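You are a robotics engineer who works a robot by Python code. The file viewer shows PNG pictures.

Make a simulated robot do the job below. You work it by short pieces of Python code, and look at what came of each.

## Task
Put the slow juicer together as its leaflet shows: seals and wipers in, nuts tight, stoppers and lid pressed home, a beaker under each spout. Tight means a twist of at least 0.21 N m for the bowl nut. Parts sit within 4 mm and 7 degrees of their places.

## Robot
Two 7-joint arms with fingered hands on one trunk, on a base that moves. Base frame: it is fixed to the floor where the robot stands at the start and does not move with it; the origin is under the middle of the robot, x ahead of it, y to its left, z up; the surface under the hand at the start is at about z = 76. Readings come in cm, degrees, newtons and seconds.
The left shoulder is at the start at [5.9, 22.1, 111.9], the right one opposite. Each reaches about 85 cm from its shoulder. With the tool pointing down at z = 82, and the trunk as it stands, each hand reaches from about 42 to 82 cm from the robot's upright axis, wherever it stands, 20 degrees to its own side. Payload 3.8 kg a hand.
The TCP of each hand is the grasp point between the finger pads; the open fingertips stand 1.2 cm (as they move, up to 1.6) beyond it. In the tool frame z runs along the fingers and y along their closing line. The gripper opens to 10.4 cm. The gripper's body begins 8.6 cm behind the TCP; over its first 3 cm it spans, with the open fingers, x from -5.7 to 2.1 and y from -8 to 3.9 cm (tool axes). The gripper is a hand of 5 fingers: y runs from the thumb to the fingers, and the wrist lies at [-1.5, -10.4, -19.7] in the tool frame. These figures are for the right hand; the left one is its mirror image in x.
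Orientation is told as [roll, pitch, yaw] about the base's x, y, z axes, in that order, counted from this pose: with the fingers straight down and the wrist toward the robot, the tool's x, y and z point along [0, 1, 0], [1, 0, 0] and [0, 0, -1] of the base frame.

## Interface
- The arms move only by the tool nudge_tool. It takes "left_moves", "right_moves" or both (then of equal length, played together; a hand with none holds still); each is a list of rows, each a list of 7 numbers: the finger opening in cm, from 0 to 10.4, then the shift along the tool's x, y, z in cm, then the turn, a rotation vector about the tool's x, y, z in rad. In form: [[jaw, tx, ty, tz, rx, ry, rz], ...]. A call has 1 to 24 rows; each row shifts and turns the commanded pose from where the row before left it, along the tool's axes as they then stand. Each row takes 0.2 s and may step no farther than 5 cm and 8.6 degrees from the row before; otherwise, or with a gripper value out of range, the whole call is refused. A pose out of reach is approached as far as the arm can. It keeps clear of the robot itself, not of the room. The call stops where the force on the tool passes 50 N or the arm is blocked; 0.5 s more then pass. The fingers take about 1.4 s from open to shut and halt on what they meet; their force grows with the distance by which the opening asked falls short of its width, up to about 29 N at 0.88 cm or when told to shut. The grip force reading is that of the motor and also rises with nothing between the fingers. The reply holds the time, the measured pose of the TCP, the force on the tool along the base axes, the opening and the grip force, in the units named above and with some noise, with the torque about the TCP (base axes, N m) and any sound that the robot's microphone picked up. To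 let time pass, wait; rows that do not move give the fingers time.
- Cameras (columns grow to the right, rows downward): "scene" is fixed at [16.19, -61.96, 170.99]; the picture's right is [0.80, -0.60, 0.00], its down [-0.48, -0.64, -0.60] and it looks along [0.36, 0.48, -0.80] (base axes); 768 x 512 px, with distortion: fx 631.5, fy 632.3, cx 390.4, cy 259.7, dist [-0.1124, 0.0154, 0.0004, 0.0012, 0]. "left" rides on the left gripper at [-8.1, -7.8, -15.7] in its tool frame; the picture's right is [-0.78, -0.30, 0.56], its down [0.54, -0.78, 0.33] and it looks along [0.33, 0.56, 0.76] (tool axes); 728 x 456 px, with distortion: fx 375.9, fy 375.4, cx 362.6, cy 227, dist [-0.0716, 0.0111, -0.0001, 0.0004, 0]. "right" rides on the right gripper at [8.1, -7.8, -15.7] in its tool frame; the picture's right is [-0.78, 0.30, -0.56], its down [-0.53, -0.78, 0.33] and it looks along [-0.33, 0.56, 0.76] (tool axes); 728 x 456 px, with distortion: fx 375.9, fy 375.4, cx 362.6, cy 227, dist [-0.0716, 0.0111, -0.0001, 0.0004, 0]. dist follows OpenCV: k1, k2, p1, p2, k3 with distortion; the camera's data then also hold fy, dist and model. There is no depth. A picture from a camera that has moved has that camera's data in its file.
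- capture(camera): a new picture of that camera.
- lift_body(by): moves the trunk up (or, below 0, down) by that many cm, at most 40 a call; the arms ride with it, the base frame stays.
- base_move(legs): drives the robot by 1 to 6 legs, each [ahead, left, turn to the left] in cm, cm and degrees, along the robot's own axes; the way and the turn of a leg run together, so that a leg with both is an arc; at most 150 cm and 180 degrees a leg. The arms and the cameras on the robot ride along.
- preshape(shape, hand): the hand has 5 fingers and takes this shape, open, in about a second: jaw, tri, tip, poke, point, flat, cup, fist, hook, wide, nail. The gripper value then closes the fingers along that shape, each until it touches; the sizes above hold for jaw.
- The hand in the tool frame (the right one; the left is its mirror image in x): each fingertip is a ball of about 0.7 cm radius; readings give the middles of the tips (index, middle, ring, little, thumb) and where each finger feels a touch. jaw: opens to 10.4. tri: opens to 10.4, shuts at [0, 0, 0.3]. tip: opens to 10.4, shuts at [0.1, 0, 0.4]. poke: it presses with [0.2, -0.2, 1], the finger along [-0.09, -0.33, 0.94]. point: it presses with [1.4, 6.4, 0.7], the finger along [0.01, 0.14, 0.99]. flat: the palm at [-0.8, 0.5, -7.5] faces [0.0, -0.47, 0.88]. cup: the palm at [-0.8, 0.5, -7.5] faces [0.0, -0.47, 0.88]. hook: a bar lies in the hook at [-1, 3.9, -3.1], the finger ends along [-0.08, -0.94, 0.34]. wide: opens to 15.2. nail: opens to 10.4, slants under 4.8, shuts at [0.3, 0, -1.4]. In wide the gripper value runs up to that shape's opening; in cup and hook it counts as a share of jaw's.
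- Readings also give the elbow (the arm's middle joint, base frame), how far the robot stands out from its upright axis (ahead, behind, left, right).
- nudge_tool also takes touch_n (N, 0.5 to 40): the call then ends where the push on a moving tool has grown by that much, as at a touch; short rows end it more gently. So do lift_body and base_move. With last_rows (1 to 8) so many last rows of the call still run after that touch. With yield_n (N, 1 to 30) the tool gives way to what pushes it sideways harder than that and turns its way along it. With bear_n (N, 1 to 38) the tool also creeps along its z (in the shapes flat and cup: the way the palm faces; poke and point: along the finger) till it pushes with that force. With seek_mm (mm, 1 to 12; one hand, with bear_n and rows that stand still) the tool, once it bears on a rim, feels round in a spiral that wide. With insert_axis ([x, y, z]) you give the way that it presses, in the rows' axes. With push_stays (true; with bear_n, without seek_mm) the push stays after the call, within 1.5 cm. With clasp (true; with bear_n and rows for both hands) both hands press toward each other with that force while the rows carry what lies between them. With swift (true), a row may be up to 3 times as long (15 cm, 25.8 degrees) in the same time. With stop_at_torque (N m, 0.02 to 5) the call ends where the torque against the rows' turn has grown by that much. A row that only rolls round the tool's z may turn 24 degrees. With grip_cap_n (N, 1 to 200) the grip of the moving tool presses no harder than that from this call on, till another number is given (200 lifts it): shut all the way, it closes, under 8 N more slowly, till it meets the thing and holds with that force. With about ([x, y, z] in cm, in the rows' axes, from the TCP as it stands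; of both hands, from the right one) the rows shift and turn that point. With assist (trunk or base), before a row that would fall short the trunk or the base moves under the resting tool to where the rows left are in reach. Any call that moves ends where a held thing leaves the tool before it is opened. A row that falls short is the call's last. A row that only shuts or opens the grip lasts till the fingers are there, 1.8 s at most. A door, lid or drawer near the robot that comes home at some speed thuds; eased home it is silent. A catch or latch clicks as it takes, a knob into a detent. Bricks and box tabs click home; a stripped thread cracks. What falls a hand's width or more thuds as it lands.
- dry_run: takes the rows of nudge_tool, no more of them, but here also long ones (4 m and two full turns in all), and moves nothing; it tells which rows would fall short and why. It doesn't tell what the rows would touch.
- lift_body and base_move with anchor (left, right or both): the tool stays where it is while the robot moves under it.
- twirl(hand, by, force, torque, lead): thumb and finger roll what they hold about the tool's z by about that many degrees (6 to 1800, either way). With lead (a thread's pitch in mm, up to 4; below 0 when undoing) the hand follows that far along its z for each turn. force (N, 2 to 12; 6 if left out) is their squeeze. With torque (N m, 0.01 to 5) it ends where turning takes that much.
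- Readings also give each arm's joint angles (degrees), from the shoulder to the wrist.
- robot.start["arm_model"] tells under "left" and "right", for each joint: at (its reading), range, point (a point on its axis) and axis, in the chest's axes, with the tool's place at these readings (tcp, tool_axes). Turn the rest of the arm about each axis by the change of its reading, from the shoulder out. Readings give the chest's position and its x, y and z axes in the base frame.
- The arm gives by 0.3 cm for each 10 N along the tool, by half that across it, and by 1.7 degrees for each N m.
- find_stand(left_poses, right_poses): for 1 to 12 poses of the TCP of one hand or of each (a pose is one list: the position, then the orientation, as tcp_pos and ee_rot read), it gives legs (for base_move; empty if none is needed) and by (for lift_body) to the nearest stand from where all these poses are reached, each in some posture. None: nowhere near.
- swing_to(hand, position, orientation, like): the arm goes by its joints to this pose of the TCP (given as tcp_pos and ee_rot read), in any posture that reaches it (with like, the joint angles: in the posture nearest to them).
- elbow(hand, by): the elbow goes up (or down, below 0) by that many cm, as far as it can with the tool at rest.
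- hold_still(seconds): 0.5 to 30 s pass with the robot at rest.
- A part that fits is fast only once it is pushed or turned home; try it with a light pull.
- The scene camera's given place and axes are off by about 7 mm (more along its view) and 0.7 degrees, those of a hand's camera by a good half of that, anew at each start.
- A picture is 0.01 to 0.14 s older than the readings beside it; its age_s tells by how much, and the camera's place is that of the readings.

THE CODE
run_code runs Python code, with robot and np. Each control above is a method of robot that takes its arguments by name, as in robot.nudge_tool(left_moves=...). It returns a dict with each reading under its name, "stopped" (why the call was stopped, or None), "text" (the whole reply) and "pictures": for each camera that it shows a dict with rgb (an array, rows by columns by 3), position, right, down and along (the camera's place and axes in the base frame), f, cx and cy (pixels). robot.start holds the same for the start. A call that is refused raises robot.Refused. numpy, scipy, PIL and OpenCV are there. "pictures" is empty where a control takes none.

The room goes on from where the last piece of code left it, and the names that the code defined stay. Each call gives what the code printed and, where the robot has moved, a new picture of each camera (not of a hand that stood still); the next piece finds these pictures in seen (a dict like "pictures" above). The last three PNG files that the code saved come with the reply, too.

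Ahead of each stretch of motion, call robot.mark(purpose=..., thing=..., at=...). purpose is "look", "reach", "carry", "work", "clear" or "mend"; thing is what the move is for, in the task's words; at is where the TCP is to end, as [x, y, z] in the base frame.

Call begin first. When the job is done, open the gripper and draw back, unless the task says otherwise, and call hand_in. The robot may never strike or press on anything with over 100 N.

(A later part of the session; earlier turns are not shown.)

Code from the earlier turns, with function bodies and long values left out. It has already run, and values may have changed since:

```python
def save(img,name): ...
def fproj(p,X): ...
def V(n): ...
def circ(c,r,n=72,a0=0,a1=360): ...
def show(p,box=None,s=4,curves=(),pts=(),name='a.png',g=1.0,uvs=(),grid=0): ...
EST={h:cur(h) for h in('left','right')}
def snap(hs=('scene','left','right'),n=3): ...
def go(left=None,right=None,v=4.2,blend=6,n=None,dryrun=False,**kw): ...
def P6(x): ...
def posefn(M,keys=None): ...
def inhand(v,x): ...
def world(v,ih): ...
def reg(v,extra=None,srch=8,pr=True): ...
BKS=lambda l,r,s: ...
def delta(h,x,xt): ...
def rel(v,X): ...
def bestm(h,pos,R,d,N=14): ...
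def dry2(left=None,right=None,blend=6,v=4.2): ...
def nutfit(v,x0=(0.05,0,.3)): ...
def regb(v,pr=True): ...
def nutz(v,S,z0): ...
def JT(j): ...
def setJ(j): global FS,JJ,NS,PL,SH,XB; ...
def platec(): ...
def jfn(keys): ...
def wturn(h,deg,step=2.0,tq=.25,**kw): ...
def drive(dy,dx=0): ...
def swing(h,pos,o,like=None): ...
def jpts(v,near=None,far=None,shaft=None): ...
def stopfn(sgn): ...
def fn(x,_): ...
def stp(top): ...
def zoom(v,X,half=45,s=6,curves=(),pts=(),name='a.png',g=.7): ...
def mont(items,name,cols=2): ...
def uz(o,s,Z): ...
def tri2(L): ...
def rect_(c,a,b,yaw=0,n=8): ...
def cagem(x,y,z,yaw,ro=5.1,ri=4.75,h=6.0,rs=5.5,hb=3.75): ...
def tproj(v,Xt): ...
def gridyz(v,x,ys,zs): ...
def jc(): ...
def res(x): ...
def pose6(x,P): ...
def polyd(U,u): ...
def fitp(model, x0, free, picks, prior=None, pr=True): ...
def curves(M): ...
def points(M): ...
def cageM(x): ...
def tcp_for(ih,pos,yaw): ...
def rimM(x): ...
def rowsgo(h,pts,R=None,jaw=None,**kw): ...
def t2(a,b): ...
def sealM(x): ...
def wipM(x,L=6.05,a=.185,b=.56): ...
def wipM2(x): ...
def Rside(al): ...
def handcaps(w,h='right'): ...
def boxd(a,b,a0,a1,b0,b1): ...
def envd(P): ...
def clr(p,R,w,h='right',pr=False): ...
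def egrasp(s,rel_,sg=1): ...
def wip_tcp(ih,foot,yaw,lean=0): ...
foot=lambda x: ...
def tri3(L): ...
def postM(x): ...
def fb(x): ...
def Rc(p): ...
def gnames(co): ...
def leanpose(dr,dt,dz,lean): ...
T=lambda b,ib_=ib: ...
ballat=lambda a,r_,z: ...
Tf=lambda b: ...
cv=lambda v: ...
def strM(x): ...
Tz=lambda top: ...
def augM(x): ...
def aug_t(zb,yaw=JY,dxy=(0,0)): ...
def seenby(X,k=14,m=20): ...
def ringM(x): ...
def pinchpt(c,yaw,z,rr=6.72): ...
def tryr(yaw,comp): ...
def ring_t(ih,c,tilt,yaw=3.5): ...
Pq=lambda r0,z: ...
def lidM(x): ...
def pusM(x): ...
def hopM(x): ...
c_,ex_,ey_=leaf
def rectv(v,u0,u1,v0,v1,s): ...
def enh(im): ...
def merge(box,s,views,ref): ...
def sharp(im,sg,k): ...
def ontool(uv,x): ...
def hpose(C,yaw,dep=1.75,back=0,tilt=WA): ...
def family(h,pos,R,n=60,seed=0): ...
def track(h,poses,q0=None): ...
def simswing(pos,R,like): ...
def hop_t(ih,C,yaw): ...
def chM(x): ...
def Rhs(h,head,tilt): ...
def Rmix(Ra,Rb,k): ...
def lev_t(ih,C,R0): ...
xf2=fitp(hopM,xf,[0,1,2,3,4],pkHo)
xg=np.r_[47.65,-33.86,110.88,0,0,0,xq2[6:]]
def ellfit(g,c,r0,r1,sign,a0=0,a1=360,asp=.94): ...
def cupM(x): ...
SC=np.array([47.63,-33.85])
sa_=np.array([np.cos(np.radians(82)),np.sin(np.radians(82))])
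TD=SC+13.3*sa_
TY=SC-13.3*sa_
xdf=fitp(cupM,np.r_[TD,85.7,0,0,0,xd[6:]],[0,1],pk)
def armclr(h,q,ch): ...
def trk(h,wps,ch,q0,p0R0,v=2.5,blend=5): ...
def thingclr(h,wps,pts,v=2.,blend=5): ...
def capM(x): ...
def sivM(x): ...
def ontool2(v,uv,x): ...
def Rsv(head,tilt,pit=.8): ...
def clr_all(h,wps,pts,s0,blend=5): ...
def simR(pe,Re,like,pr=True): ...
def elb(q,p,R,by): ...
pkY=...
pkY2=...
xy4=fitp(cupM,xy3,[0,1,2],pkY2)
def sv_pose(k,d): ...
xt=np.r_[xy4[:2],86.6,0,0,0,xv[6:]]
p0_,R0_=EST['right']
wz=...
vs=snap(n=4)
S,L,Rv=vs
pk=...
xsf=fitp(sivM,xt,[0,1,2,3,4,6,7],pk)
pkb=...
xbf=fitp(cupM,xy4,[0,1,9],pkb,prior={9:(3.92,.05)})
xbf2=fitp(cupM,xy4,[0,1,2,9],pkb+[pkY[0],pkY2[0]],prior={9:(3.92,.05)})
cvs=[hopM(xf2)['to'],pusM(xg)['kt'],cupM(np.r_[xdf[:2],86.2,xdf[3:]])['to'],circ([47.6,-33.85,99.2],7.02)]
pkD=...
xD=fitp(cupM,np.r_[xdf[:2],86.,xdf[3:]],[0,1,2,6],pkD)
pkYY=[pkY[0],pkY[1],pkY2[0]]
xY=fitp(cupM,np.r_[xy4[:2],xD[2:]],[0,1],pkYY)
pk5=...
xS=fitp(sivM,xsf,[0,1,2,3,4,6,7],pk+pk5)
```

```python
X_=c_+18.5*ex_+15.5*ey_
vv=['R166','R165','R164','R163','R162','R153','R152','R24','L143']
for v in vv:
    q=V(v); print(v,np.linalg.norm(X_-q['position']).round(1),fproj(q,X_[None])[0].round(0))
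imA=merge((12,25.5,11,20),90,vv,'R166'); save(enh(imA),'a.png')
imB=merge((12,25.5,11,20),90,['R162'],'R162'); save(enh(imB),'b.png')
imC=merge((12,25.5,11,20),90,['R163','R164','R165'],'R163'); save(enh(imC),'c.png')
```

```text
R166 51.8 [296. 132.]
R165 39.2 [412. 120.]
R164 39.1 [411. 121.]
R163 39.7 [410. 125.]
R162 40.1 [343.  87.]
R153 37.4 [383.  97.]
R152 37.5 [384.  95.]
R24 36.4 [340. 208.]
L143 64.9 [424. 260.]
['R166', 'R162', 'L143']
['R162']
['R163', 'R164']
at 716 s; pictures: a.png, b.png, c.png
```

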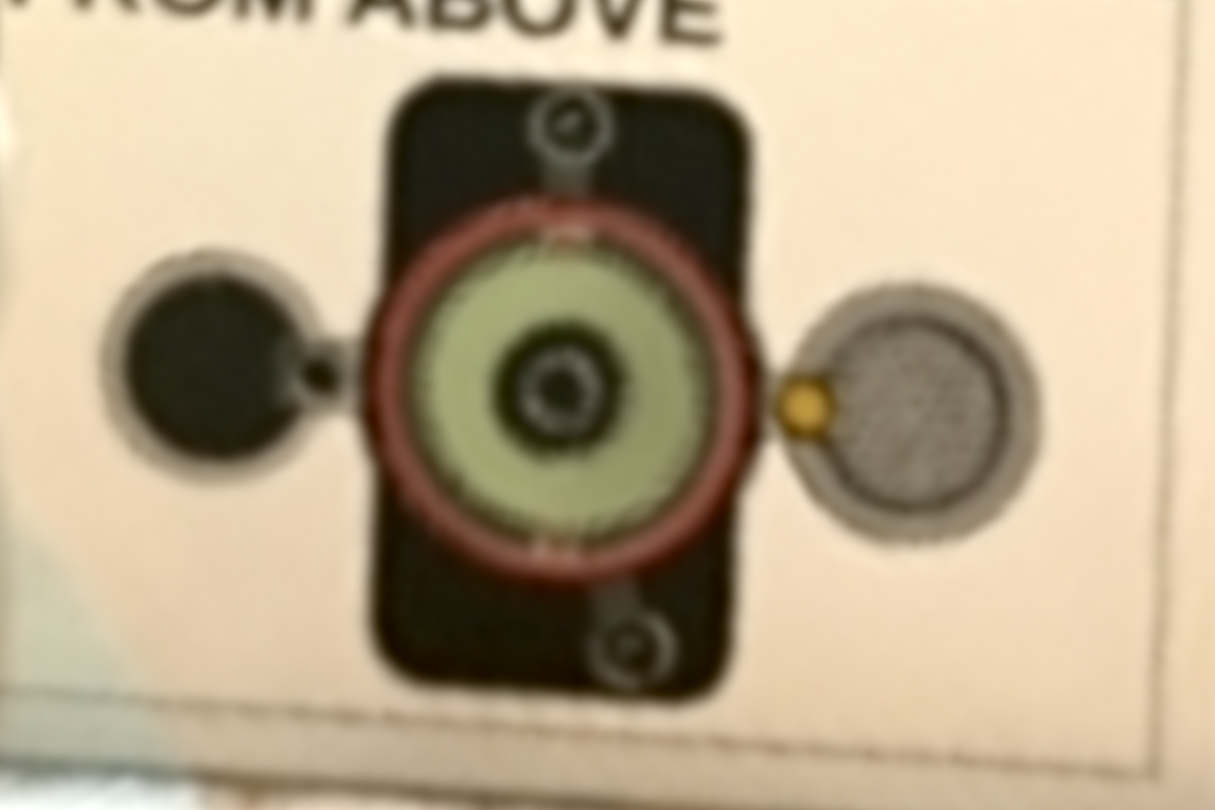

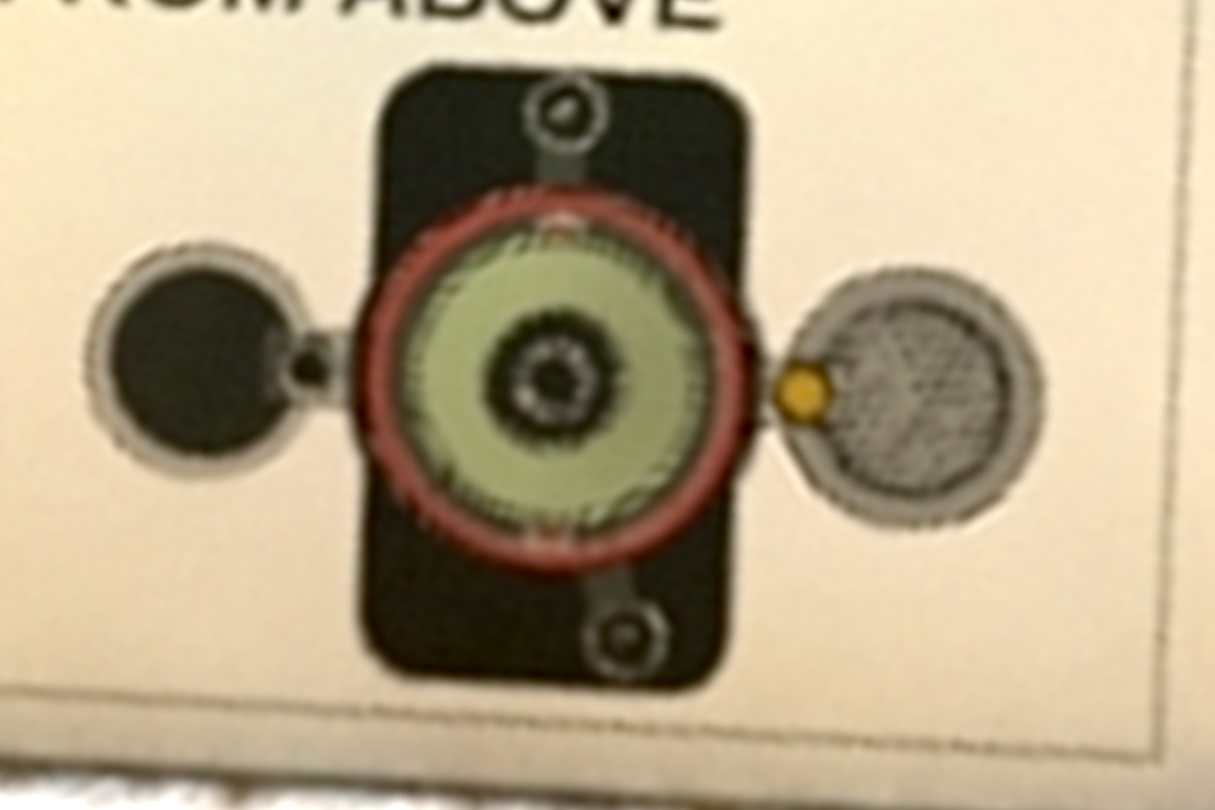

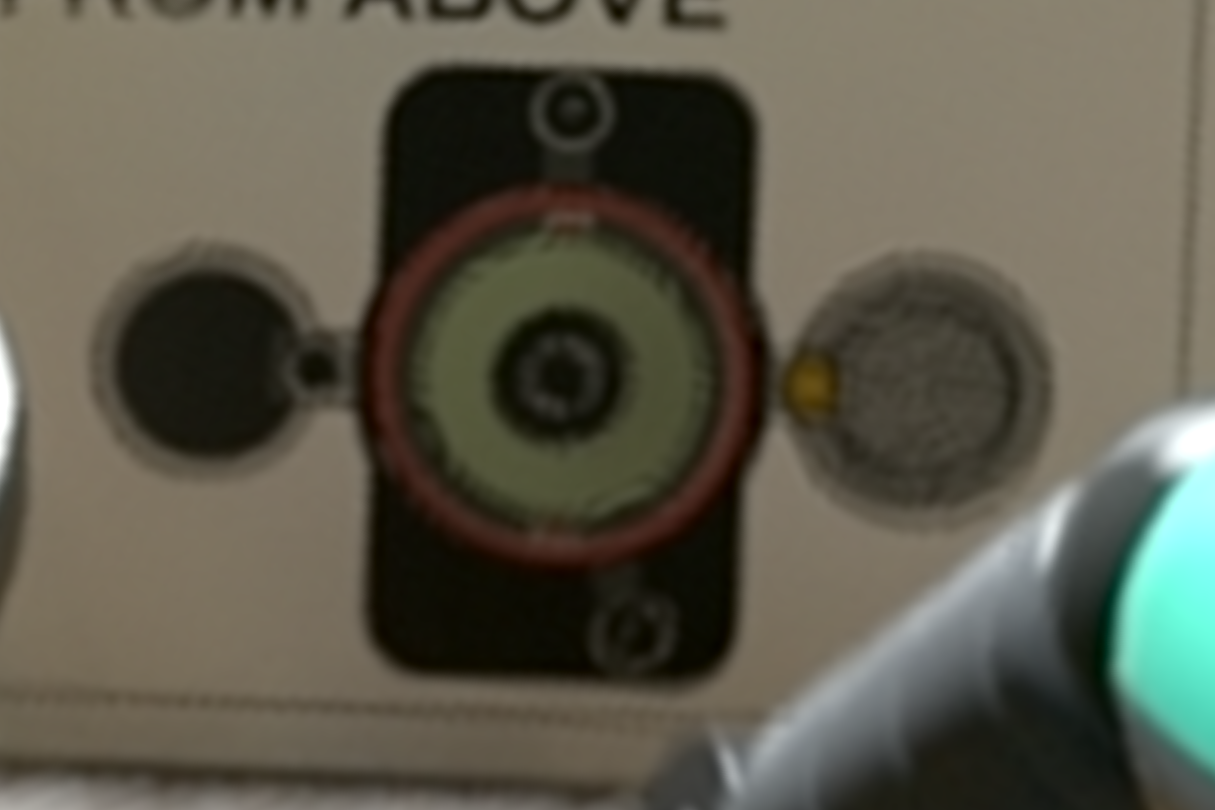

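```python
def stM(x):
    r,h=x[3:5]; return dict(t=circ(x[:3]-np.array([0,0,.15]),r,n=145),b=circ(x[:3]-np.array([0,0,h]),x[5],n=145))
pkT=[('R166',(70,123),4.5,dict(t=[(160,125),(185,88),(245,70),(300,85),(322,120),(290,162),(230,176),(180,160)],b=[(240,275),(290,295),(340,280),(362,245)])),
 ('S166',(434,401),8,dict(t=[(377,65),(395,22),(440,5),(490,30),(508,72),(490,118),(445,132),(398,112)],b=[(358,150),(380,185),(420,198),(460,180)])),
 ('R165',(165,108),3,dict(t=[(337,140),(365,92),(430,72),(500,100),(528,158),(505,205),(445,224),(370,200)],b=[(330,280),(355,325),(410,342),(462,325)]))]
xT=fitp(stM,[46.3,-43,95.1,1.1,3.1,1.05],[0,1,2,3,4,5],pkT)
xS=fitp(sivM,np.r_[xS[:3],0,0,0,xS[6:]],[0,1,2,6,7],pk+pk5)
print('sieve - stopper',(xS[:2]-xT[:2]).round(2),'want',(-4.1*sa_).round(2))
for v in range(3):
    a=fitp(stM,xT,[0,1],[pkT[v]],pr=False); b=fitp(sivM,xS,[0,1],[(pk+pk5)[v]],pr=False); print(pkT[v][0],(b[:2]-a[:2]).round(2))
pkT2=[('L147',(252,92),3,dict(t=[(447,160),(480,95),(565,66),(650,92),(680,150),(640,215),(560,240),(480,218)],b=[(470,350),(520,400),(590,416),(660,385)])),
 ('R157',pkD[1][1],7,dict(t=[(757,420),(775,382),(812,367),(858,388),(876,435),(850,482),(810,490),(770,465)],b=[(678,485),(700,538),(750,562),(795,540)]))]
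xT2=fitp(stM,[48.9,-24.7,95.1,1.1,3.1,1.05],[0,1,2,3,4,5],pkT2)
ax_=(xT2[:2]-xT[:2]); print('span',np.linalg.norm(ax_).round(2),np.degrees(np.arctan2(ax_[1],ax_[0])).round(2),'mid',((xT2[:2]+xT[:2])/2).round(2)); ax_/=np.linalg.norm(ax_); mid=(xT2[:2]+xT[:2])/2
print('dark err',(xD[:2]-(mid+13.3*ax_)).round(2),'yellow err',(xS[:2]-(mid-13.3*ax_)).round(2))
```

```text
fit [ 46.35 -42.91  95.08   1.11   3.13   1.02] rms 0.69 max 1.46
fit [ 45.86 -46.77  85.87   0.     0.     0.     4.87   3.71   1.07   3.2    0.36] rms 0.72 max 2.31
sieve - stopper [-0.49 -3.86] want [-0.57 -4.06]
R166 [-0.48 -3.84]
S166 [-0.46 -3.78]
R165 [-0.48 -3.85]
fit [ 48.93 -24.77  95.21   1.07   2.98   1.26] rms 0.6 max 1.18
span 18.33 81.89 mid [ 47.64 -33.84]
dark err [-0.29  0.02] yellow err [0.09 0.24]
at 716 s; pictures: none, as the robot has not moved
```

Request:
hand_in()

```text
Handed in.
```

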